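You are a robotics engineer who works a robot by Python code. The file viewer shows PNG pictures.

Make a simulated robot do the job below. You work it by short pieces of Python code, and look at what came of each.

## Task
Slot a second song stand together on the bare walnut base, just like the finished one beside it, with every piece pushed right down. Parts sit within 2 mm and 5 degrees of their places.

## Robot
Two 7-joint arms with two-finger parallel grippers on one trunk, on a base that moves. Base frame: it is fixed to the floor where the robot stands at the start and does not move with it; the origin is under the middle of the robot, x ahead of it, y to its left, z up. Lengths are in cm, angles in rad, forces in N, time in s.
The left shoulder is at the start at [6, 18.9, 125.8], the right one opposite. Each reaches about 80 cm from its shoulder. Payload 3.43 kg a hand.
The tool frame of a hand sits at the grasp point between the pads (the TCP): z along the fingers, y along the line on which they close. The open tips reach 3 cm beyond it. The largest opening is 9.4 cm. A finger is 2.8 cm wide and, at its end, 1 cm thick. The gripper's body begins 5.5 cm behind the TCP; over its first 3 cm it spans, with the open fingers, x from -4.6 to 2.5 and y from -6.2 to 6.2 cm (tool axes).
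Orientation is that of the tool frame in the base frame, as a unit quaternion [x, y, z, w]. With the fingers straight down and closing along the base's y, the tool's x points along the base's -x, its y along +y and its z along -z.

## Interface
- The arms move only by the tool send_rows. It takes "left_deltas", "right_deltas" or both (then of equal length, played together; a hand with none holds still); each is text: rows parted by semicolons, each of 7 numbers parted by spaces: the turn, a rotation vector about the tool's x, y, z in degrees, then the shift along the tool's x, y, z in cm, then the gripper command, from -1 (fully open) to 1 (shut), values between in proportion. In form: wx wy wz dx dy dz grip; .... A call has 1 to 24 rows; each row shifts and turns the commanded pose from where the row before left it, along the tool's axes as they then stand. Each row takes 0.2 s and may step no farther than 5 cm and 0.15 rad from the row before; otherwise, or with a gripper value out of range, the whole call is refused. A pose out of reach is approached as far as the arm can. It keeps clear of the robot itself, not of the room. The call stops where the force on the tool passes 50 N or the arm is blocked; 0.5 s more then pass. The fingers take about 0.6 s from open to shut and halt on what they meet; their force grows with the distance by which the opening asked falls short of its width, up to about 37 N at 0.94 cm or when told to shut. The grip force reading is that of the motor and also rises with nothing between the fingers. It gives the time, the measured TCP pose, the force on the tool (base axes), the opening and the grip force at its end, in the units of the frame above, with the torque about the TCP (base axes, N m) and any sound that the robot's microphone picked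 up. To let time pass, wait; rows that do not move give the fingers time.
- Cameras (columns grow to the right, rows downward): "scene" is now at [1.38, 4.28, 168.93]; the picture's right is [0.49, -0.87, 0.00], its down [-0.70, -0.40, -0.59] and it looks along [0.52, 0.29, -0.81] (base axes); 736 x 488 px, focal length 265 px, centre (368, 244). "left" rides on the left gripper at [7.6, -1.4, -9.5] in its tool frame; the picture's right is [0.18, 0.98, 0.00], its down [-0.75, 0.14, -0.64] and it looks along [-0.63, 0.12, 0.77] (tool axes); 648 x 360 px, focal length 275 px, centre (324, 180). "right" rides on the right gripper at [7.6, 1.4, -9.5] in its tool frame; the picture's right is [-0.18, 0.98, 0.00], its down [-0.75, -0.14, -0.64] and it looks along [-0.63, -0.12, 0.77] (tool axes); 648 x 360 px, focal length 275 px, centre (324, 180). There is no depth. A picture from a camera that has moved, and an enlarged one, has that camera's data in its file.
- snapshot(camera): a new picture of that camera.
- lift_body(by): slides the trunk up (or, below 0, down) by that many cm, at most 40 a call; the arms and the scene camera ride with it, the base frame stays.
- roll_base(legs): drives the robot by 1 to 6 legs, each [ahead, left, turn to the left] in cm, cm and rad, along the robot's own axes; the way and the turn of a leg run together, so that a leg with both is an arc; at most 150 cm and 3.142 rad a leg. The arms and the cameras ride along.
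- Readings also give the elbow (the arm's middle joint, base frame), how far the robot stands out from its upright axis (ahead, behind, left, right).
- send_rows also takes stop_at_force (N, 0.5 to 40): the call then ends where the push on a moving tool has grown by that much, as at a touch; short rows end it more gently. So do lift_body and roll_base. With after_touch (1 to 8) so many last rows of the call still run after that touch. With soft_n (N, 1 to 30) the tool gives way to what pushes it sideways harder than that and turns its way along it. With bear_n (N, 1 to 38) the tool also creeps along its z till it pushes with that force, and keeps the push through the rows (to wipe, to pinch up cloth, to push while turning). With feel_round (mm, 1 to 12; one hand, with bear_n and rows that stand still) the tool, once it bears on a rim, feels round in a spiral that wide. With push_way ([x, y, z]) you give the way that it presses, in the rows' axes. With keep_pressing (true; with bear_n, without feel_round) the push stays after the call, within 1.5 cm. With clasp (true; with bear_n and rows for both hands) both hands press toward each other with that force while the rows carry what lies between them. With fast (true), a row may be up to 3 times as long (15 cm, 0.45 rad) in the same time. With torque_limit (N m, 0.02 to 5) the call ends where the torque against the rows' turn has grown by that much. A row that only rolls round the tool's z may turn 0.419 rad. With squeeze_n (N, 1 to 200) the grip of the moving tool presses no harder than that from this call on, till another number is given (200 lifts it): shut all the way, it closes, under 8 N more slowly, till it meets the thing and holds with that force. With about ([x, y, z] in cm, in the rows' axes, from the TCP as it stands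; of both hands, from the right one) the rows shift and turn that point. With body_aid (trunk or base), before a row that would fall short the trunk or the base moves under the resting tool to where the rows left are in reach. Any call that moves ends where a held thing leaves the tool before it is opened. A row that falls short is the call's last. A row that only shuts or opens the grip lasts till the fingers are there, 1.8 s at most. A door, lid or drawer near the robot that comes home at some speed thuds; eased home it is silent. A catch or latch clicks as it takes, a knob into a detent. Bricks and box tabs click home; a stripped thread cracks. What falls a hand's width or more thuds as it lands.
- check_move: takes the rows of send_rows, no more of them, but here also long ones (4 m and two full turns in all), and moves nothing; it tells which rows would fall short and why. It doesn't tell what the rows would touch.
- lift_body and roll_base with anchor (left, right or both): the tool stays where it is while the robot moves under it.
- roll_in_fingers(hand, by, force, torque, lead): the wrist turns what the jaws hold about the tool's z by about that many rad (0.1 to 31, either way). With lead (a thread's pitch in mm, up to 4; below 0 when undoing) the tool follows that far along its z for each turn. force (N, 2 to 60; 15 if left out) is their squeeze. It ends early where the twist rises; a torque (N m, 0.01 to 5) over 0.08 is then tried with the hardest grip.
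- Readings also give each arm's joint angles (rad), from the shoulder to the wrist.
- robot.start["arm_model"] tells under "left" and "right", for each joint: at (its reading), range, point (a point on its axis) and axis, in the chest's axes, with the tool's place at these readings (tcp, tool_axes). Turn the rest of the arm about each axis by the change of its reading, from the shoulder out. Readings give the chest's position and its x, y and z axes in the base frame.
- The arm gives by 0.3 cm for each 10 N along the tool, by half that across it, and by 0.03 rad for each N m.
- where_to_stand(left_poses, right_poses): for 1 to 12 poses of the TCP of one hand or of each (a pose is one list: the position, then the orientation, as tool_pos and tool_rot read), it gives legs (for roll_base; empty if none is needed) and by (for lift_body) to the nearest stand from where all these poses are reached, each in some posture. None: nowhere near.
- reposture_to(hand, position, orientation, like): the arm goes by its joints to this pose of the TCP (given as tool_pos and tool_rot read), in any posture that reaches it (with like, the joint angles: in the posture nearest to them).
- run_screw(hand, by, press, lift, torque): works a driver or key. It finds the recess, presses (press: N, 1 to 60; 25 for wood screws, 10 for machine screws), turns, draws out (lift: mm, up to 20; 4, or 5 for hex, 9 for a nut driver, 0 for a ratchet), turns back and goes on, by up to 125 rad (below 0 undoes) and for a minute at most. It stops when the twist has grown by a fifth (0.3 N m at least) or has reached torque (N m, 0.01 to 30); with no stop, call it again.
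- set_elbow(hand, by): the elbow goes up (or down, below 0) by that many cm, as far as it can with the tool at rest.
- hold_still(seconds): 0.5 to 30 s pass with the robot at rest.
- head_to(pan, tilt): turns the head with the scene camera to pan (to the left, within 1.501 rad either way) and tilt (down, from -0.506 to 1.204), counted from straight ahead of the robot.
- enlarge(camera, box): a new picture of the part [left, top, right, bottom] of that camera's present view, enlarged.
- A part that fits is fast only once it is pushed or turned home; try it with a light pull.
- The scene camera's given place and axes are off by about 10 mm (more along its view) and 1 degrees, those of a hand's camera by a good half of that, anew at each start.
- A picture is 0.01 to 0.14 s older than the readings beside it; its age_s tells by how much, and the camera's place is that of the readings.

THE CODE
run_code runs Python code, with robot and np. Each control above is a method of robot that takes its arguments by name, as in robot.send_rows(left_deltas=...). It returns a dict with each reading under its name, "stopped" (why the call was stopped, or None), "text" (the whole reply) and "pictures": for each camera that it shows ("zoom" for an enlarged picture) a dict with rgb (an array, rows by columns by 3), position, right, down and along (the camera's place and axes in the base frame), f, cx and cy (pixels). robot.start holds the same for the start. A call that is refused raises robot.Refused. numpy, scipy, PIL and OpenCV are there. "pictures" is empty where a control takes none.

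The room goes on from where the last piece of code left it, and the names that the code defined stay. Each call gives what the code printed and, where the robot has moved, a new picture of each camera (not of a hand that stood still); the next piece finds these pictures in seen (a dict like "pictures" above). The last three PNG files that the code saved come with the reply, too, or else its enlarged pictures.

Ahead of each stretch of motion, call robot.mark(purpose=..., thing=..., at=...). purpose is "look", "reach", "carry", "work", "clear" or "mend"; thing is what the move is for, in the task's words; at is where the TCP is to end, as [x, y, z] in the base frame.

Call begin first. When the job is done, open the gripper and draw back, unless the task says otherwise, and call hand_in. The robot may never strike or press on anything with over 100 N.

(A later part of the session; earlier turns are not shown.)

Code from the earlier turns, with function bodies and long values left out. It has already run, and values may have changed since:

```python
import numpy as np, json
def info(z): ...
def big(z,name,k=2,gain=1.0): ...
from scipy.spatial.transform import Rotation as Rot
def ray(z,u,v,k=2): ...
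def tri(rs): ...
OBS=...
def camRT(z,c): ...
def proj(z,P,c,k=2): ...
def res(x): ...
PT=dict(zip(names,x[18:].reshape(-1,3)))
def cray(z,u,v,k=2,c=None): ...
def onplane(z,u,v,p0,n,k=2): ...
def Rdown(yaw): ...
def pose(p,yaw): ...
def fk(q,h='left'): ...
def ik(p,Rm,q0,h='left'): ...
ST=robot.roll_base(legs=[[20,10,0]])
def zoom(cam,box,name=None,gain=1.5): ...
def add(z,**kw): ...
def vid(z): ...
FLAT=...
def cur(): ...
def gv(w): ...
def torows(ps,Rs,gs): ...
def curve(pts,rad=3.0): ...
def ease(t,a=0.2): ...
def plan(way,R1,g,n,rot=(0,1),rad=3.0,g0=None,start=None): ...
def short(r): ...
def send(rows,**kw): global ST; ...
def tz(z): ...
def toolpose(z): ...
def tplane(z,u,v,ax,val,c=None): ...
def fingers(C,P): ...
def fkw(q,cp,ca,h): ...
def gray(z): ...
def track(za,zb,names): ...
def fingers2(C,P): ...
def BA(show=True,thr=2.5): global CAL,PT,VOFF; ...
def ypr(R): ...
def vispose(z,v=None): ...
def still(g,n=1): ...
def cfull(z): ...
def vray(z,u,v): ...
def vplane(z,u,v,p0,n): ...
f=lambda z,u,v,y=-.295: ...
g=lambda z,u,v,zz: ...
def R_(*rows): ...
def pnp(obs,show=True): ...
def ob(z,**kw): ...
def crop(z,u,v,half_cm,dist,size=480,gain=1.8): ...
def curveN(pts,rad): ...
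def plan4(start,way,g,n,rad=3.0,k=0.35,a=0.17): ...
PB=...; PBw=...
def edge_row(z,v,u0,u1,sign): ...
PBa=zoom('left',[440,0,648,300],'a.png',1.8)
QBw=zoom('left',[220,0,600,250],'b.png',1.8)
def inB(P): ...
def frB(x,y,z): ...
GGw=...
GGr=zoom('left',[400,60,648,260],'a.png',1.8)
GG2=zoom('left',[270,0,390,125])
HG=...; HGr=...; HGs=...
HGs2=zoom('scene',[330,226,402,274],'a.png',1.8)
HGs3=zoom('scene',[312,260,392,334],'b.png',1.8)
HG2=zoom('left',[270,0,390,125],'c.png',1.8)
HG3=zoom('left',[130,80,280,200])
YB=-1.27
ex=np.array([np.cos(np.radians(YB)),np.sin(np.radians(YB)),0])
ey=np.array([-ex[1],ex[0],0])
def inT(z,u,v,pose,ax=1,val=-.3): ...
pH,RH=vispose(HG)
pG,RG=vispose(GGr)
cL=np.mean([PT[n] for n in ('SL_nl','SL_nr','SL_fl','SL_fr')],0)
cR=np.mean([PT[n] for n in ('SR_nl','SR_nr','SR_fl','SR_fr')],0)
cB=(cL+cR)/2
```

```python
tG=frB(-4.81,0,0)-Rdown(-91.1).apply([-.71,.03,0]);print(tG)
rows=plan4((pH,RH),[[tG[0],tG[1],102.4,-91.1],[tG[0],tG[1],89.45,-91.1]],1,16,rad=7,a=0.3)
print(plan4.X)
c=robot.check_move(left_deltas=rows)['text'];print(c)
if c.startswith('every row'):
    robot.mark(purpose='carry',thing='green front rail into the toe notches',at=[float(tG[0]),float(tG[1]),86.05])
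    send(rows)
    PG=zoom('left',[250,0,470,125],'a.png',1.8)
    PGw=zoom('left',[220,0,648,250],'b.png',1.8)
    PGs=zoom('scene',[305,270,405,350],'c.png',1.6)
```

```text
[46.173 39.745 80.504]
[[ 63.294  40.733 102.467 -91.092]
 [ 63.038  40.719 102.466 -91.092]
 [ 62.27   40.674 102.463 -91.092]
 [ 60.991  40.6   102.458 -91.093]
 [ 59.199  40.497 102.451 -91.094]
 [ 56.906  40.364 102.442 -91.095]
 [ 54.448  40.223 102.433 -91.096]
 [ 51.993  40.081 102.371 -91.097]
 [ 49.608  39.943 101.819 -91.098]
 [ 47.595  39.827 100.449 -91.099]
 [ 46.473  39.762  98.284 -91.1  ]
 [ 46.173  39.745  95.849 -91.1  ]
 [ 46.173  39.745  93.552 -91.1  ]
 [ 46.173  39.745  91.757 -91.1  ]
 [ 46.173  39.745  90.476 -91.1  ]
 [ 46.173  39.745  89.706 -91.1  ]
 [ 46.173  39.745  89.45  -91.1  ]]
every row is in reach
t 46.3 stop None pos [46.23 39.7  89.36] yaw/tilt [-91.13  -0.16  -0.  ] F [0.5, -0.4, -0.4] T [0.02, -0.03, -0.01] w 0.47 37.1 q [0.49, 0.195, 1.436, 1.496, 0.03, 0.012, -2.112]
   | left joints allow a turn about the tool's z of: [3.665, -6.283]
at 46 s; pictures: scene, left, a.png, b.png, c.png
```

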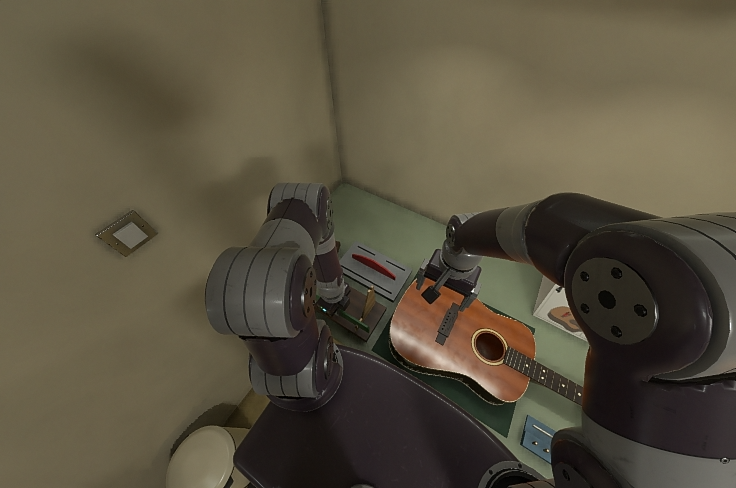

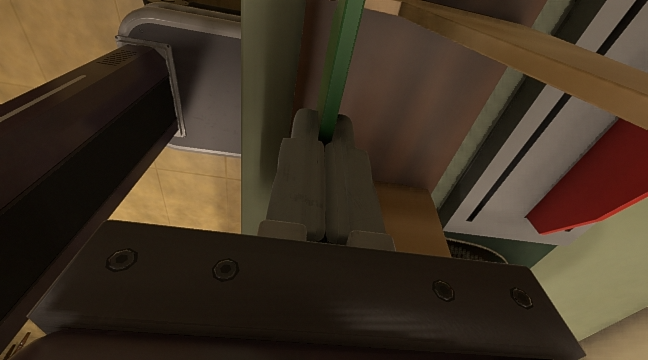

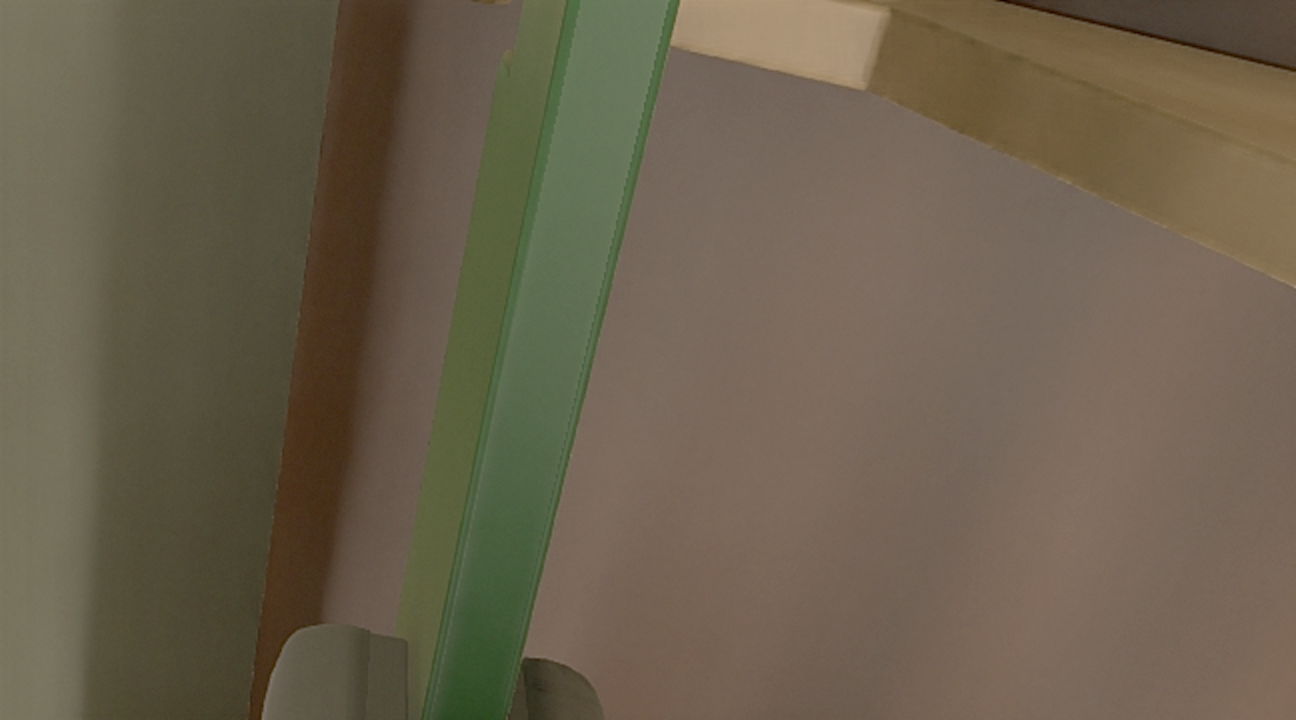

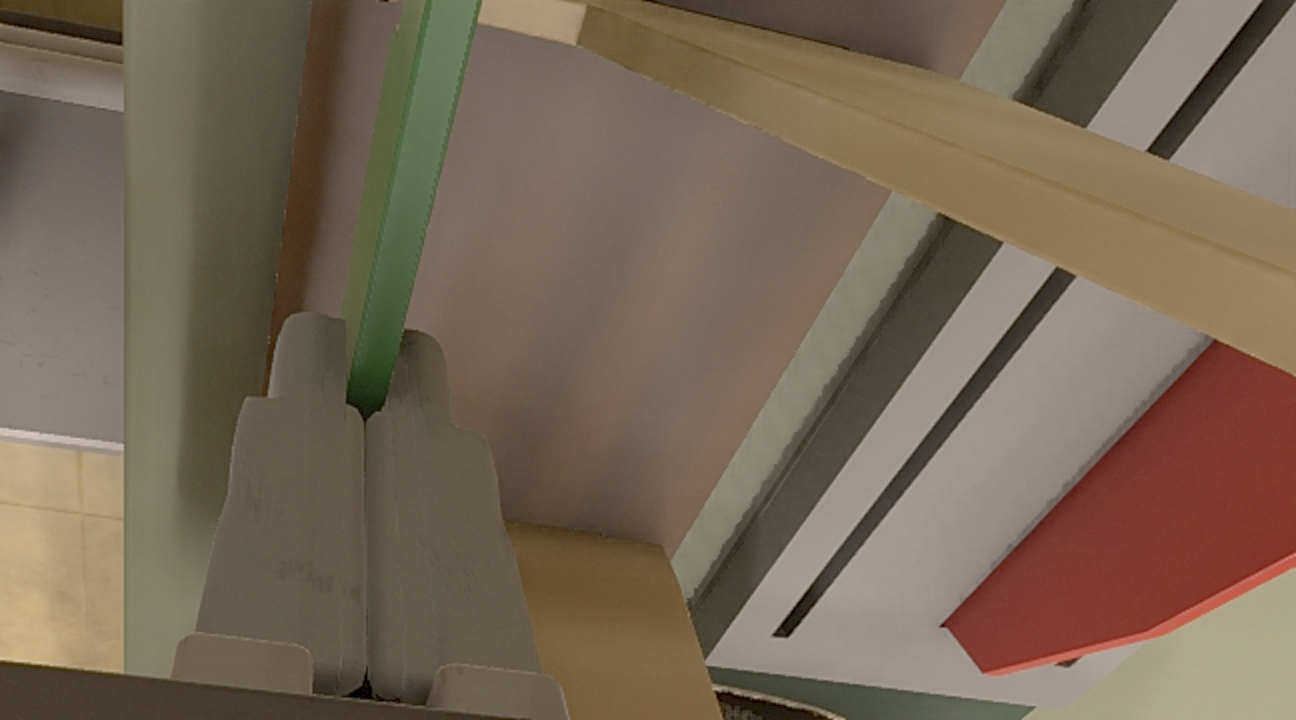

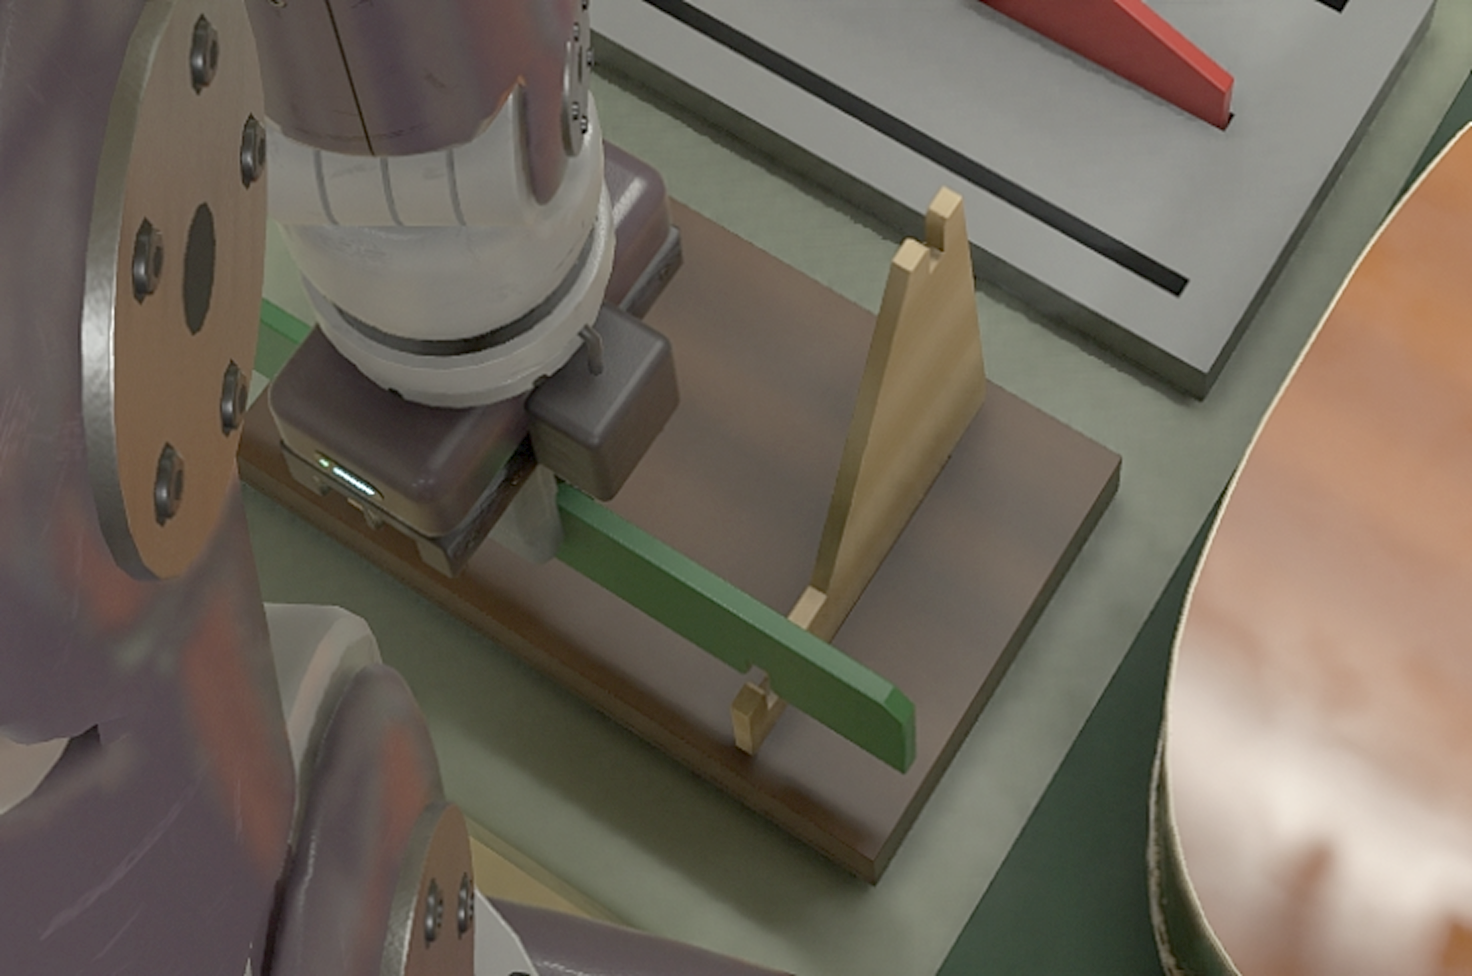

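```python
print(ST['chest position'],ST['right_tool_pos'])
pP,RP=pnp(ob(PGw,KG_fr=(772,636),G_r0b=(789,638),K_nr=(706,665),R_rt=(984,672),K_fr=(1064,708),SL_fl=(849,47),SR_fl=(607,535),R_r0=(944,624),Bs_tabb=(1056,665)))
pnp(ob(PGs,B_fr=(1122,460),B_nr=(876,863),K_nr=(1207,374),KG_fr=(1179,297),G_r0b=(1190,282),SR_fr=(951,457),Bs_tabb=(1341,13)))
T_=lambda P: RP.inv().apply(P-pP)
print('notch A',T_(frB(-4.84,6.5,3.2)),'notch B',T_(frB(-4.78,-6.5,3.2)))
zk=pP[2]-cB[2]-3.25
print('A knee',tplane(PG,889,9,2,zk),tplane(PG,866,90,2,zk),'base edge',tplane(PG,338,2,2,pP[2]-cB[2]),tplane(PG,249,716,2,pP[2]-cB[2]),T_(PT['B_nl']),T_(PT['B_nr']))
print('rail r0',inT(PGs,904,774,(pP,RP),2,5.28),'rt',inT(PGs,885,702,(pP,RP),2,.7))
PGs2=zoom('scene',[348,312,378,338],'a.png',1.9)
```

```text
[20.23, 10.1, 125.76] [54.89, 13.59, 112.83]
pnp res [ 2.  -0.2  0.   0.2 -2.4 -1.6  0.7  1.6 -0.8  0.2  0.2  1.3 -4.3 -1.7  0.6 -0.   1.1 -0.5]
  tool [46.059 39.687 89.334] [-91.08  -0.15   0.07]
pnp res [ 0.4 -0.8 -1.2 -0.2  0.1  0.9  1.1 -0.3  0.9 -0.4 -0.5  0.7 -0.8  0.1]
notch A [5.842 0.119 5.638] notch B [-7.158  0.136  5.621]
A knee [6.128 2.703 5.58 ] [5.564 2.721 5.58 ] base edge [ 4.969 -1.673  8.83 ] [-2.809 -1.685  8.83 ] [10.303 -1.608  8.843] [-11.638  -1.684   8.811]
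rail r0 [-11.674  -0.229   5.28 ] rt [-11.134  -0.171   0.7  ]
at 46 s; pictures: a.png
```

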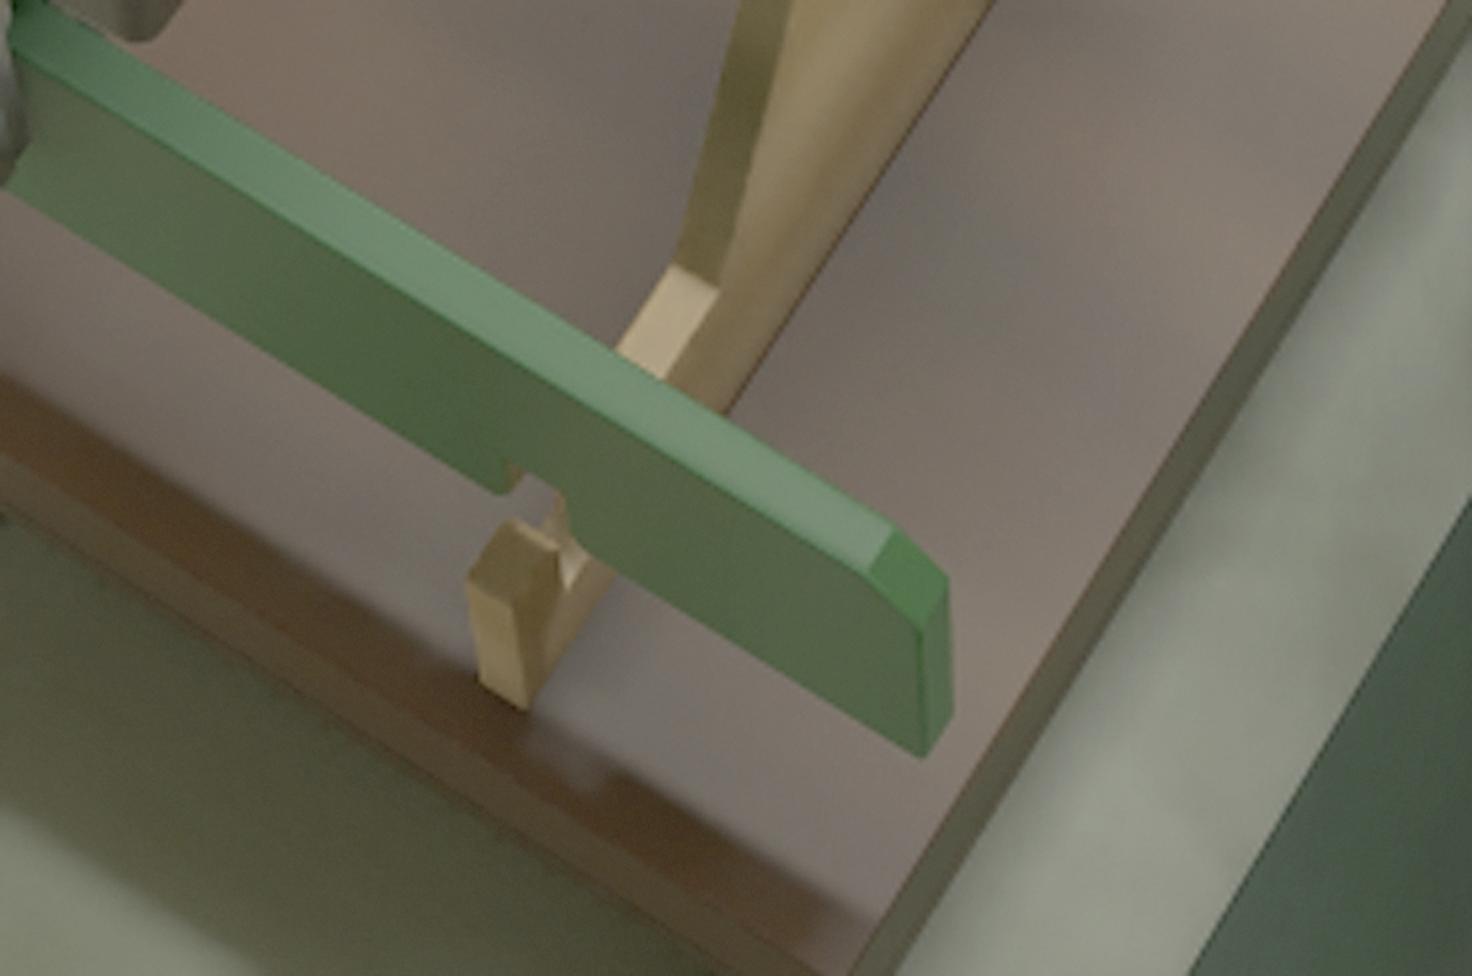

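```python
robot.mark(purpose='work',thing='push the green front rail right down into the toe notches',at=[46.13,39.71,86.03])
rows=R_([0,0,0,.02,.055,.15,1],[0,0,0,0,0,.25,1],*[[0,0,0,0,0,.3,1]]*8,[0,0,0,0,0,.25,1],[0,0,0,0,0,.2,1],*[[0,0,0,0,0,.15,1]]*4)
c=robot.check_move(left_deltas=rows)['text'];print(c)
if c.startswith('every row'):
    send(rows,stop_at_force=12)
    QGw=zoom('left',[220,0,648,250],'b.png',1.8)
    QGs=zoom('scene',[335,295,395,345],'c.png',1.8)
```

```text
every row is in reach
t 50.2 stop stopped in row 16 (left hand): the force on the tool changed by as much as was asked; the commanded pose now lies on the row's line, as far along as the tool got pos [46.04 39.73 86.07] yaw/tilt [-91.13  -0.24   0.08] F [0.5, -0.7, 0.4] T [0.1, -0.03, 0.0] w 0.47 37.2 q [0.492, 0.278, 1.56, 1.286, 0.01, 0.014, -2.096]
   | left joints allow a turn about the tool's z of: [3.665, -6.283]
   | stopped in row 16 (left hand): the force on the tool changed by as much as was asked; the commanded pose now lies on the row's line, as far along as the tool got
at 50 s; pictures: scene, left, b.png, c.png
```

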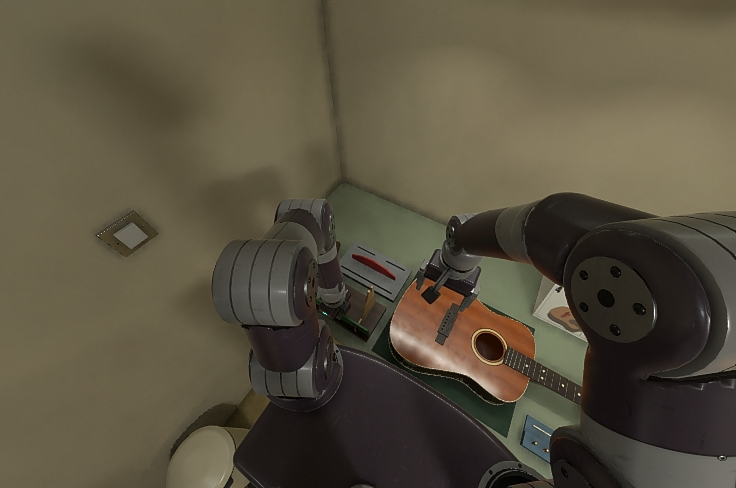

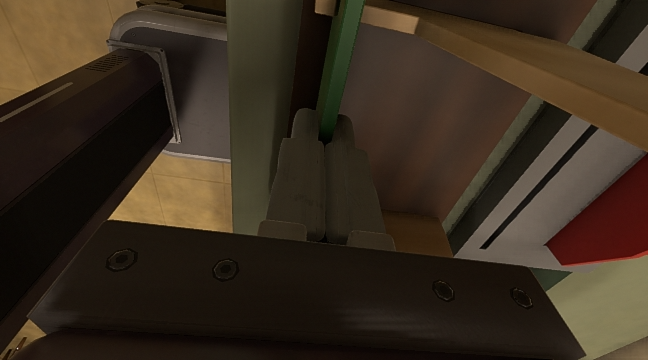

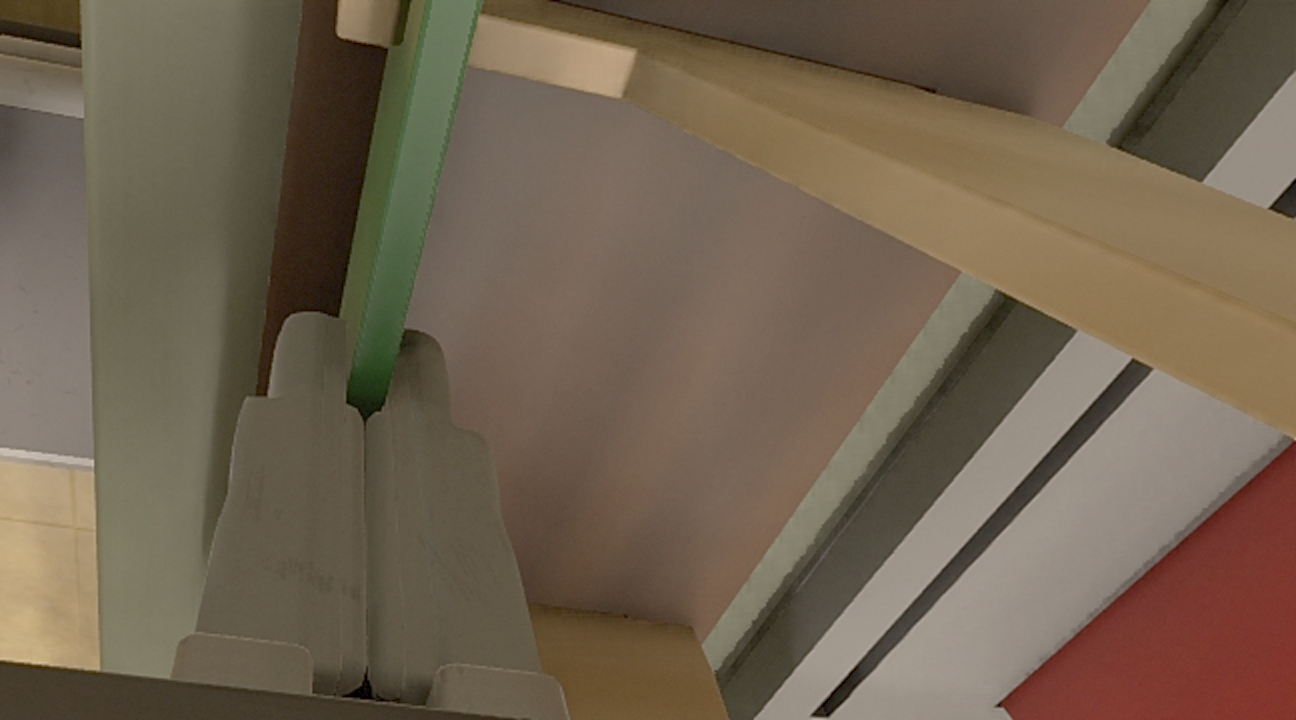

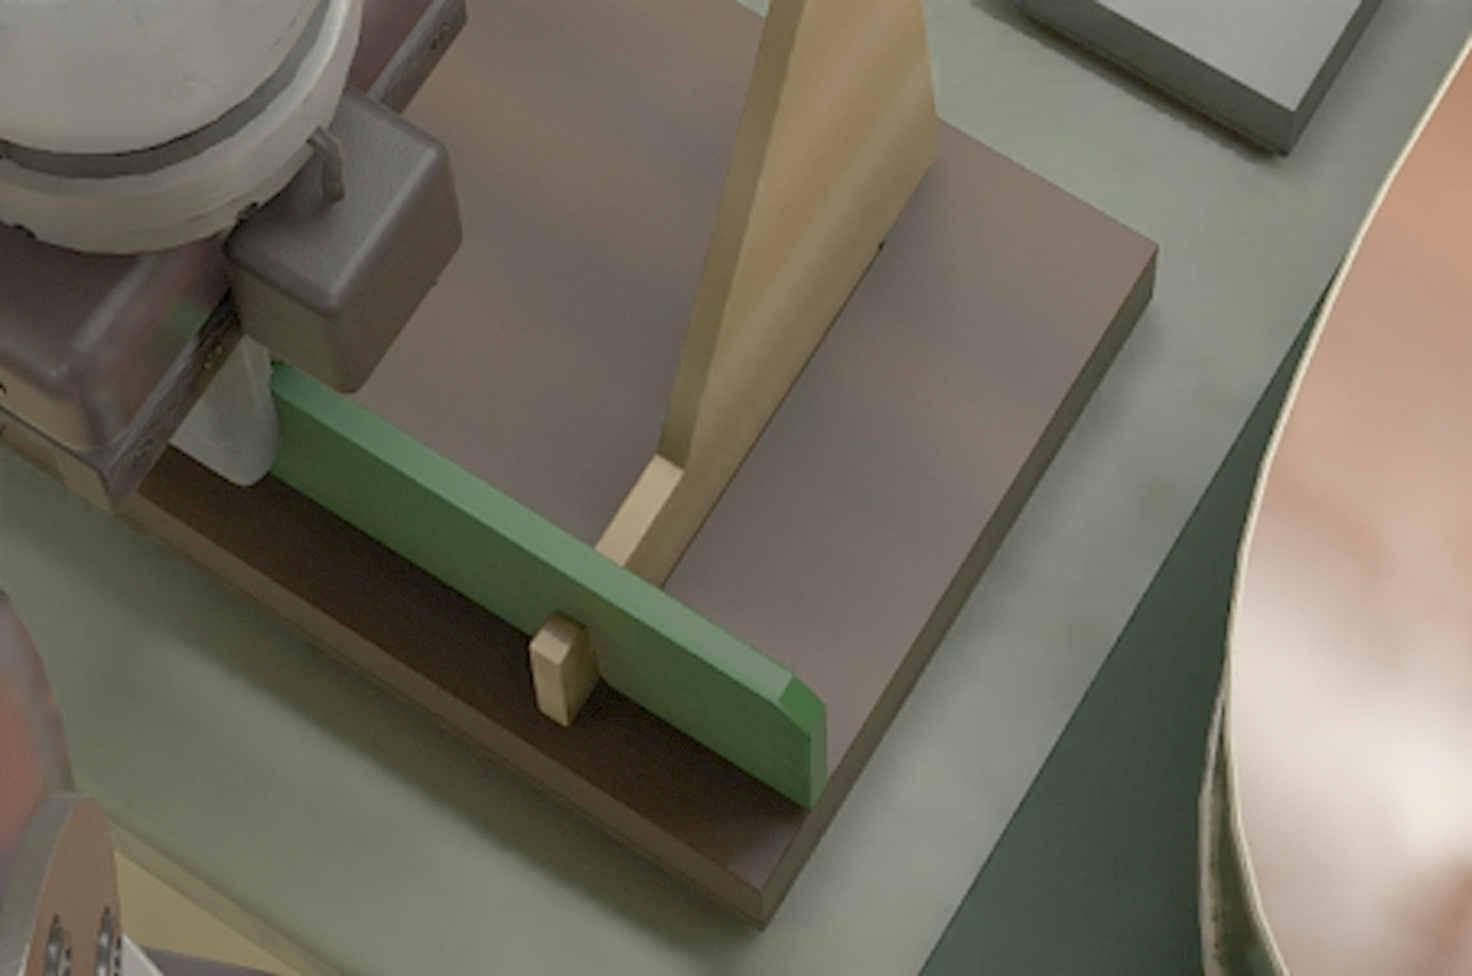

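```python
pQ,RQ=pnp(ob(QGw,KG_fr=(810,715),G_r0b=(830,716),SL_fl=(936,90),SR_fl=(631,616),R_r0=(1000,705)))
print('A knee',tplane(QGw,638,49,2,pQ[2]-83.76),tplane(QGw,622,98,2,pQ[2]-83.76))
pS=(pQ+np.array(ST['left_tool_pos']))/2
rows=still(gv(3.2))+'; '+plan4((pS,RQ),[[pS[0],pS[1],92,-91.1],[68.82,41.17,92,-91.25],[68.82,41.17,86.25,-91.25]],gv(3.2),17,rad=2.6,a=0.25)
c=robot.check_move(left_deltas=rows)['text'];print(c)
if c.startswith('every row'):
    robot.mark(purpose='reach',thing='red top rail',at=[68.82,41.17,86.25])
    send(rows)
    GRw=zoom('left',[0,0,560,250],'a.png',1.8)
    GR=zoom('left',[270,0,390,125],'b.png',1.8)
    GRs=zoom('scene',[325,250,425,345],'c.png',1.6)
```

```text
pnp res [ 2.8  0.6 -0.9  1.9  0.1  0.2 -2.6 -1.   0.6 -1.5]
  tool [46.121 39.787 86.039] [-91.08  -0.2    0.07]
A knee [6.035 2.641 2.279] [5.467 2.66  2.279]
every row is in reach
t 54.7 stop None pos [69.03 41.01 86.2 ] yaw/tilt [-91.13  -0.08   0.08] F [0.3, 0.0, 0.4] T [-0.03, -0.02, 0.03] w 3.2 0.1 q [0.272, 0.995, 0.705, 0.955, 0.0, 0.483, -1.866]
   | left joints allow a turn about the tool's z of: [1.047, -4.887]
at 55 s; pictures: scene, left, a.png, b.png, c.png
```

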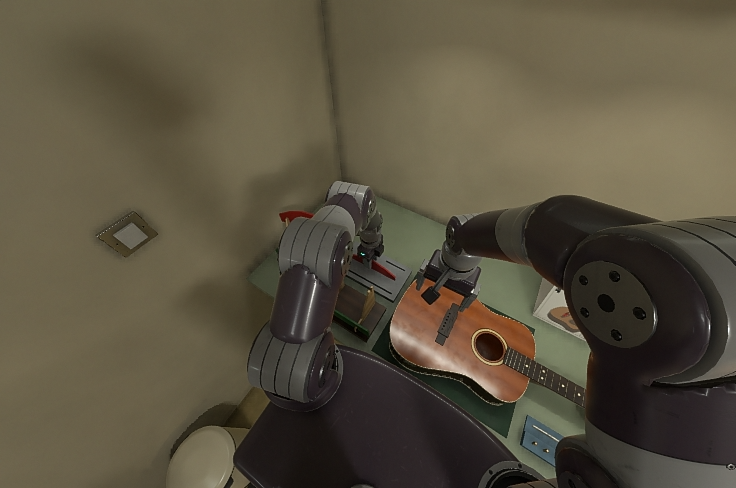

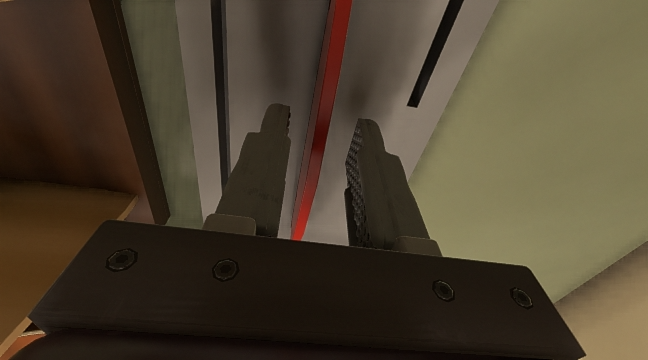

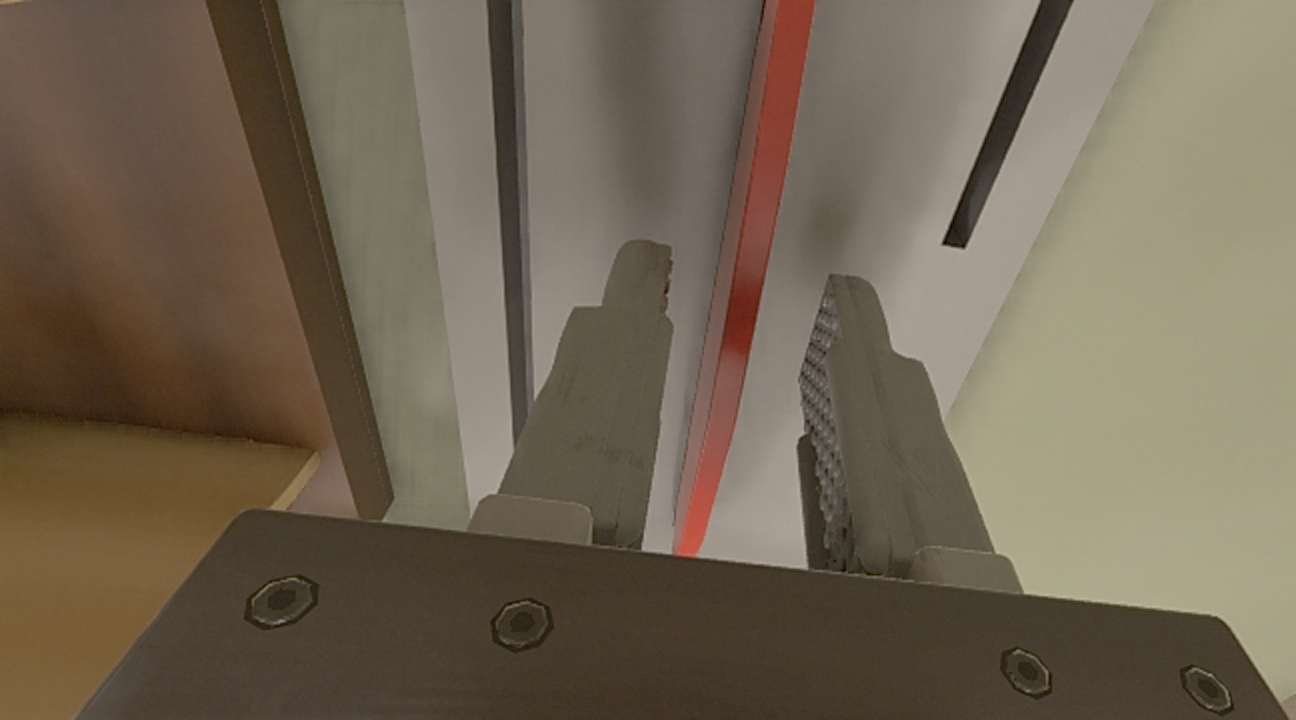

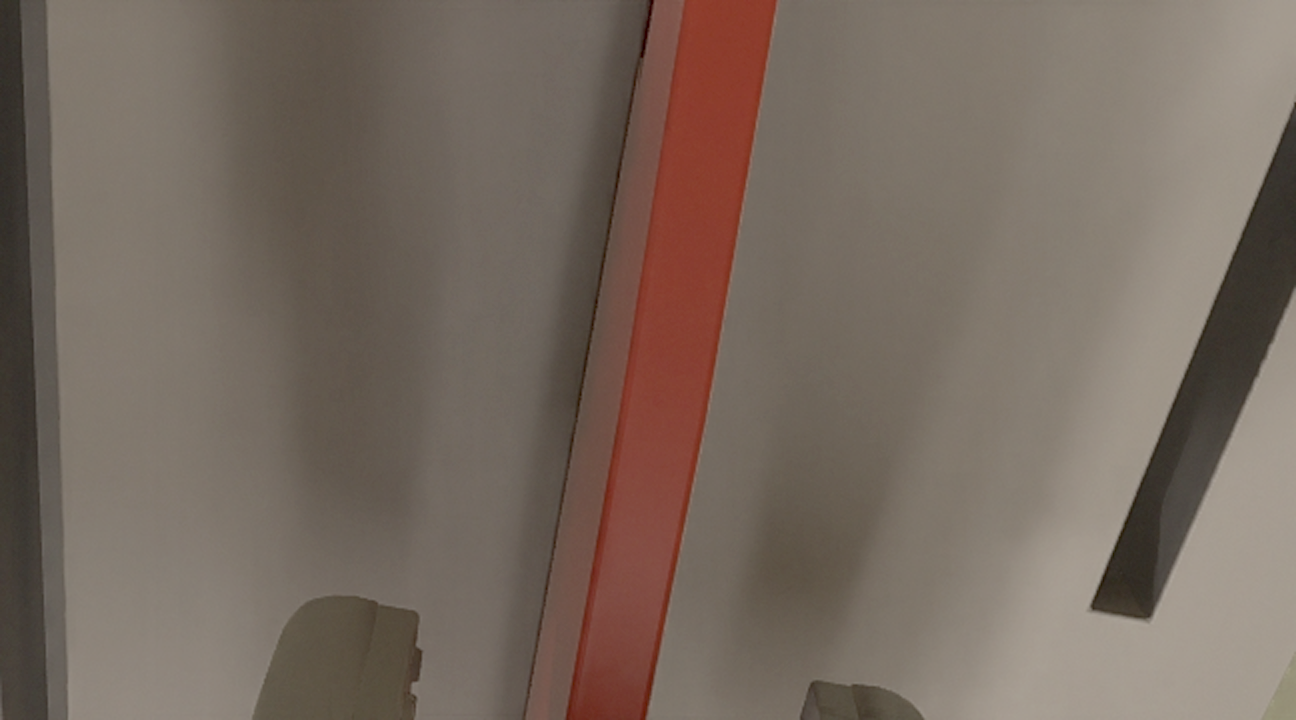

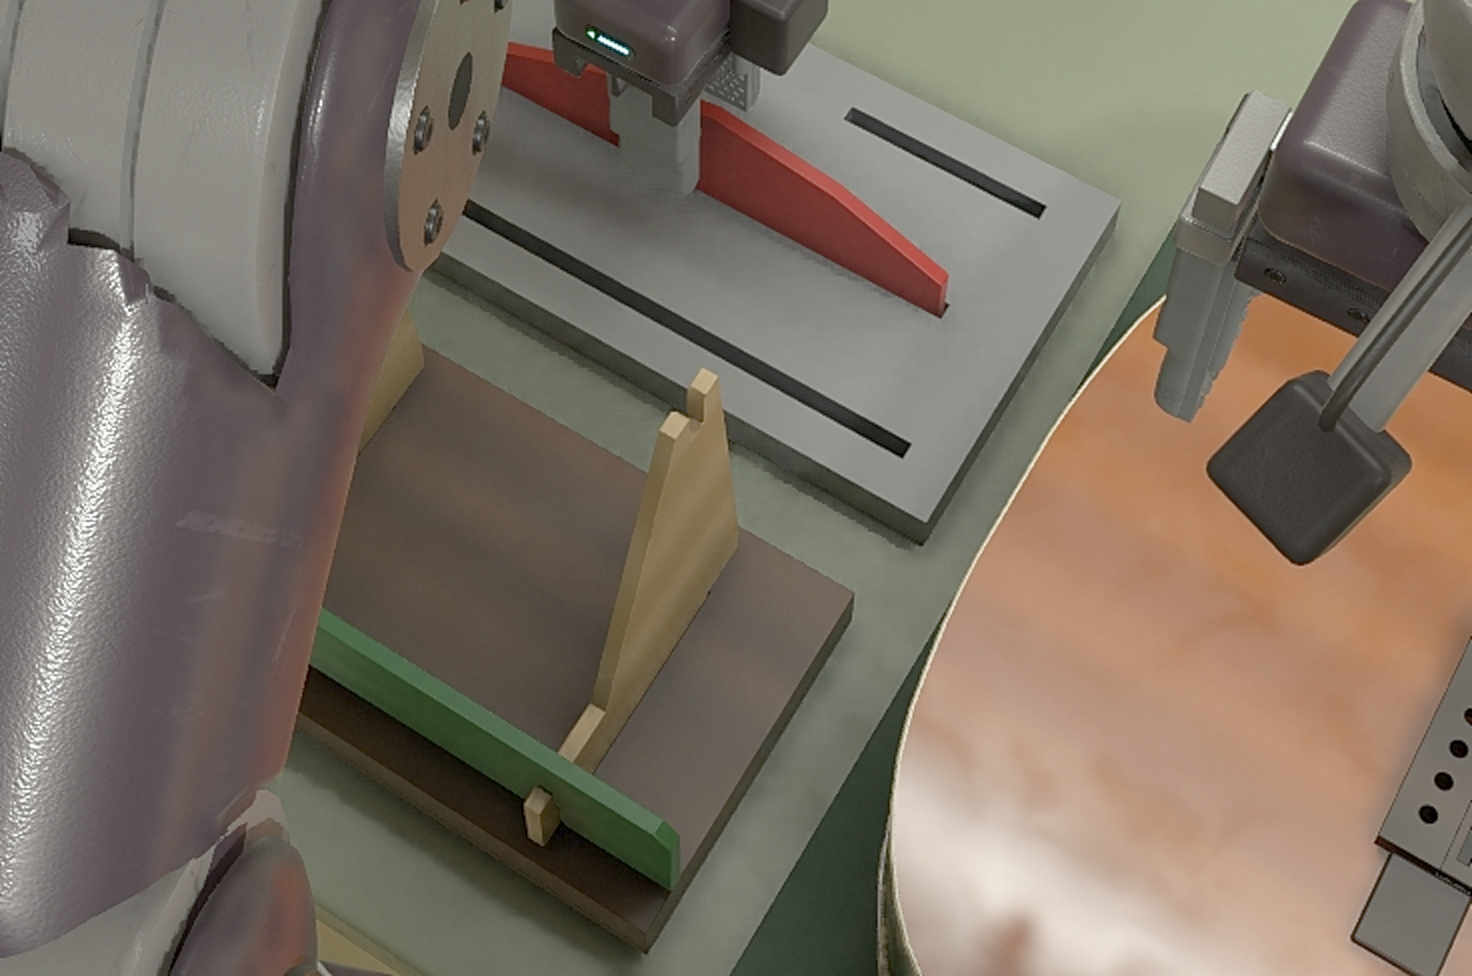

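```python
pR,RR=pnp(ob(GR,A_tabb=(1089,609),KA_br=(1152,619))+ob(GRw,SR_fl=(253,440),Bb_fr=(395,499)))
zs=pR[2]-80.1
print('slot edge',tplane(GR,648,2,2,zs),tplane(GR,523,716,2,zs),tplane(GRw,673,520,2,zs),'notch',tplane(GR,644,57,2,zs))
print('top',tplane(GR,683,2,2,2.6),tplane(GR,779,2,2,2.65),tplane(GR,566,716,2,1.25),tplane(GR,647,716,2,1.27))
print([RR.inv().apply(PT[n]-pR) for n in ('R_top','R_rt','R_lt')])
```

```text
pnp res [ 2.2  0.9 -1.5 -0.4 -0.6  0.1 -0.1 -1.3]
  tool [68.914 41.003 86.151] [-91.12  -0.21   0.06]
slot edge [ 5.519 -0.505  6.051] [-1.071 -0.544  6.051] [-10.595  -0.592   6.051] notch [ 5.136 -0.462  6.051]
top [ 5.943 -0.449  2.6  ] [6.049 0.152 2.65 ] [ 1.589 -0.443  1.25 ] [1.686 0.148 1.27 ]
[array([-1.224, -0.389,  0.589]), array([-10.695,  -0.447,   3.806]), array([ 8.26 , -0.365,  3.945])]
at 55 s; pictures: none, as the robot has not moved
```

```python
send(R_([0,0,.2,0,-.15,-.05,gv(2.0)],[0,0,0,0,0,0,1]))
GR2=zoom('left',[270,0,390,125])
p1=pR+RR.apply([0,-.15,-.05]);R1_=RR*Rot.from_euler('z',.2,degrees=True)
if 0.3<ST['left_grip_width']<0.75 and np.linalg.norm(ST['left_ft_force'])<6:
    tR=frB(3.36,0,0)-Rdown(-91.0).apply([-1.17,.03,0]);print(tR)
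    rows=plan4((p1,R1_),[[p1[0],p1[1],94,-91.3],[63,40.5,104.8,-91.1],[tR[0],tR[1],104.7,-91.0],[tR[0],tR[1],103.9,-91.0]],1,20,rad=4,a=0.3)
    print(plan4.X)
    c=robot.check_move(left_deltas=rows)['text'];print(c)
    if c.startswith('every row'):
        robot.mark(purpose='carry',thing='red top rail into the top notches',at=[float(tR[0]),float(tR[1]),100.3])
        send(rows)
        PR=zoom('left',[270,0,390,125],'a.png',1.8)
        PRw=zoom('left',[170,0,570,225],'b.png',1.8)
        PRs=zoom('scene',[305,240,415,345],'c.png',1.6)
```

```text
t 55.3 stop None pos [68.76 41.13 86.28] yaw/tilt [-91.3    0.08  -0.08] F [-1.0, -0.6, -0.9] T [0.02, -0.02, 0.03] w 0.48 36.8 q [0.276, 0.993, 0.707, 0.956, 0.002, 0.483, -1.874]
   | left joints allow a turn about the tool's z of: [1.047, -4.887]
[54.348 40.023 80.504]
[[ 68.763  41.006  86.201 -91.321]
 [ 68.763  41.006  86.369 -91.321]
 [ 68.763  41.006  86.874 -91.32 ]
 [ 68.763  41.006  87.716 -91.317]
 [ 68.763  41.006  88.894 -91.314]
 [ 68.757  41.006  90.409 -91.31 ]
 [ 68.615  40.993  92.254 -91.3  ]
 [ 68.207  40.957  94.231 -91.283]
 [ 67.542  40.899  96.136 -91.258]
 [ 66.656  40.821  97.949 -91.227]
 [ 65.706  40.738  99.73  -91.194]
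 [ 64.746  40.654 101.505 -91.161]
 [ 63.521  40.558 103.098 -91.127]
 [ 61.855  40.447 104.214 -91.094]
 [ 59.911  40.331 104.709 -91.065]
 [ 58.063  40.228 104.742 -91.043]
 [ 56.551  40.145 104.698 -91.025]
 [ 55.378  40.08  104.613 -91.012]
 [ 54.554  40.035 104.46  -91.002]
 [ 54.348  40.023 104.068 -91.   ]
 [ 54.348  40.023 103.9   -91.   ]]
every row is in reach
t 59.9 stop None pos [ 54.43  40.17 104.02] yaw/tilt [-91.13   0.25  -0.24] F [-0.6, 0.0, 0.0] T [0.03, -0.01, 0.0] w 0.48 35.9 q [0.379, 0.073, 0.899, 1.747, 0.009, 0.426, -1.979]
   | left joints allow a turn about the tool's z of: [1.047, -4.887]
at 60 s; pictures: scene, left, a.png, b.png, c.png
```

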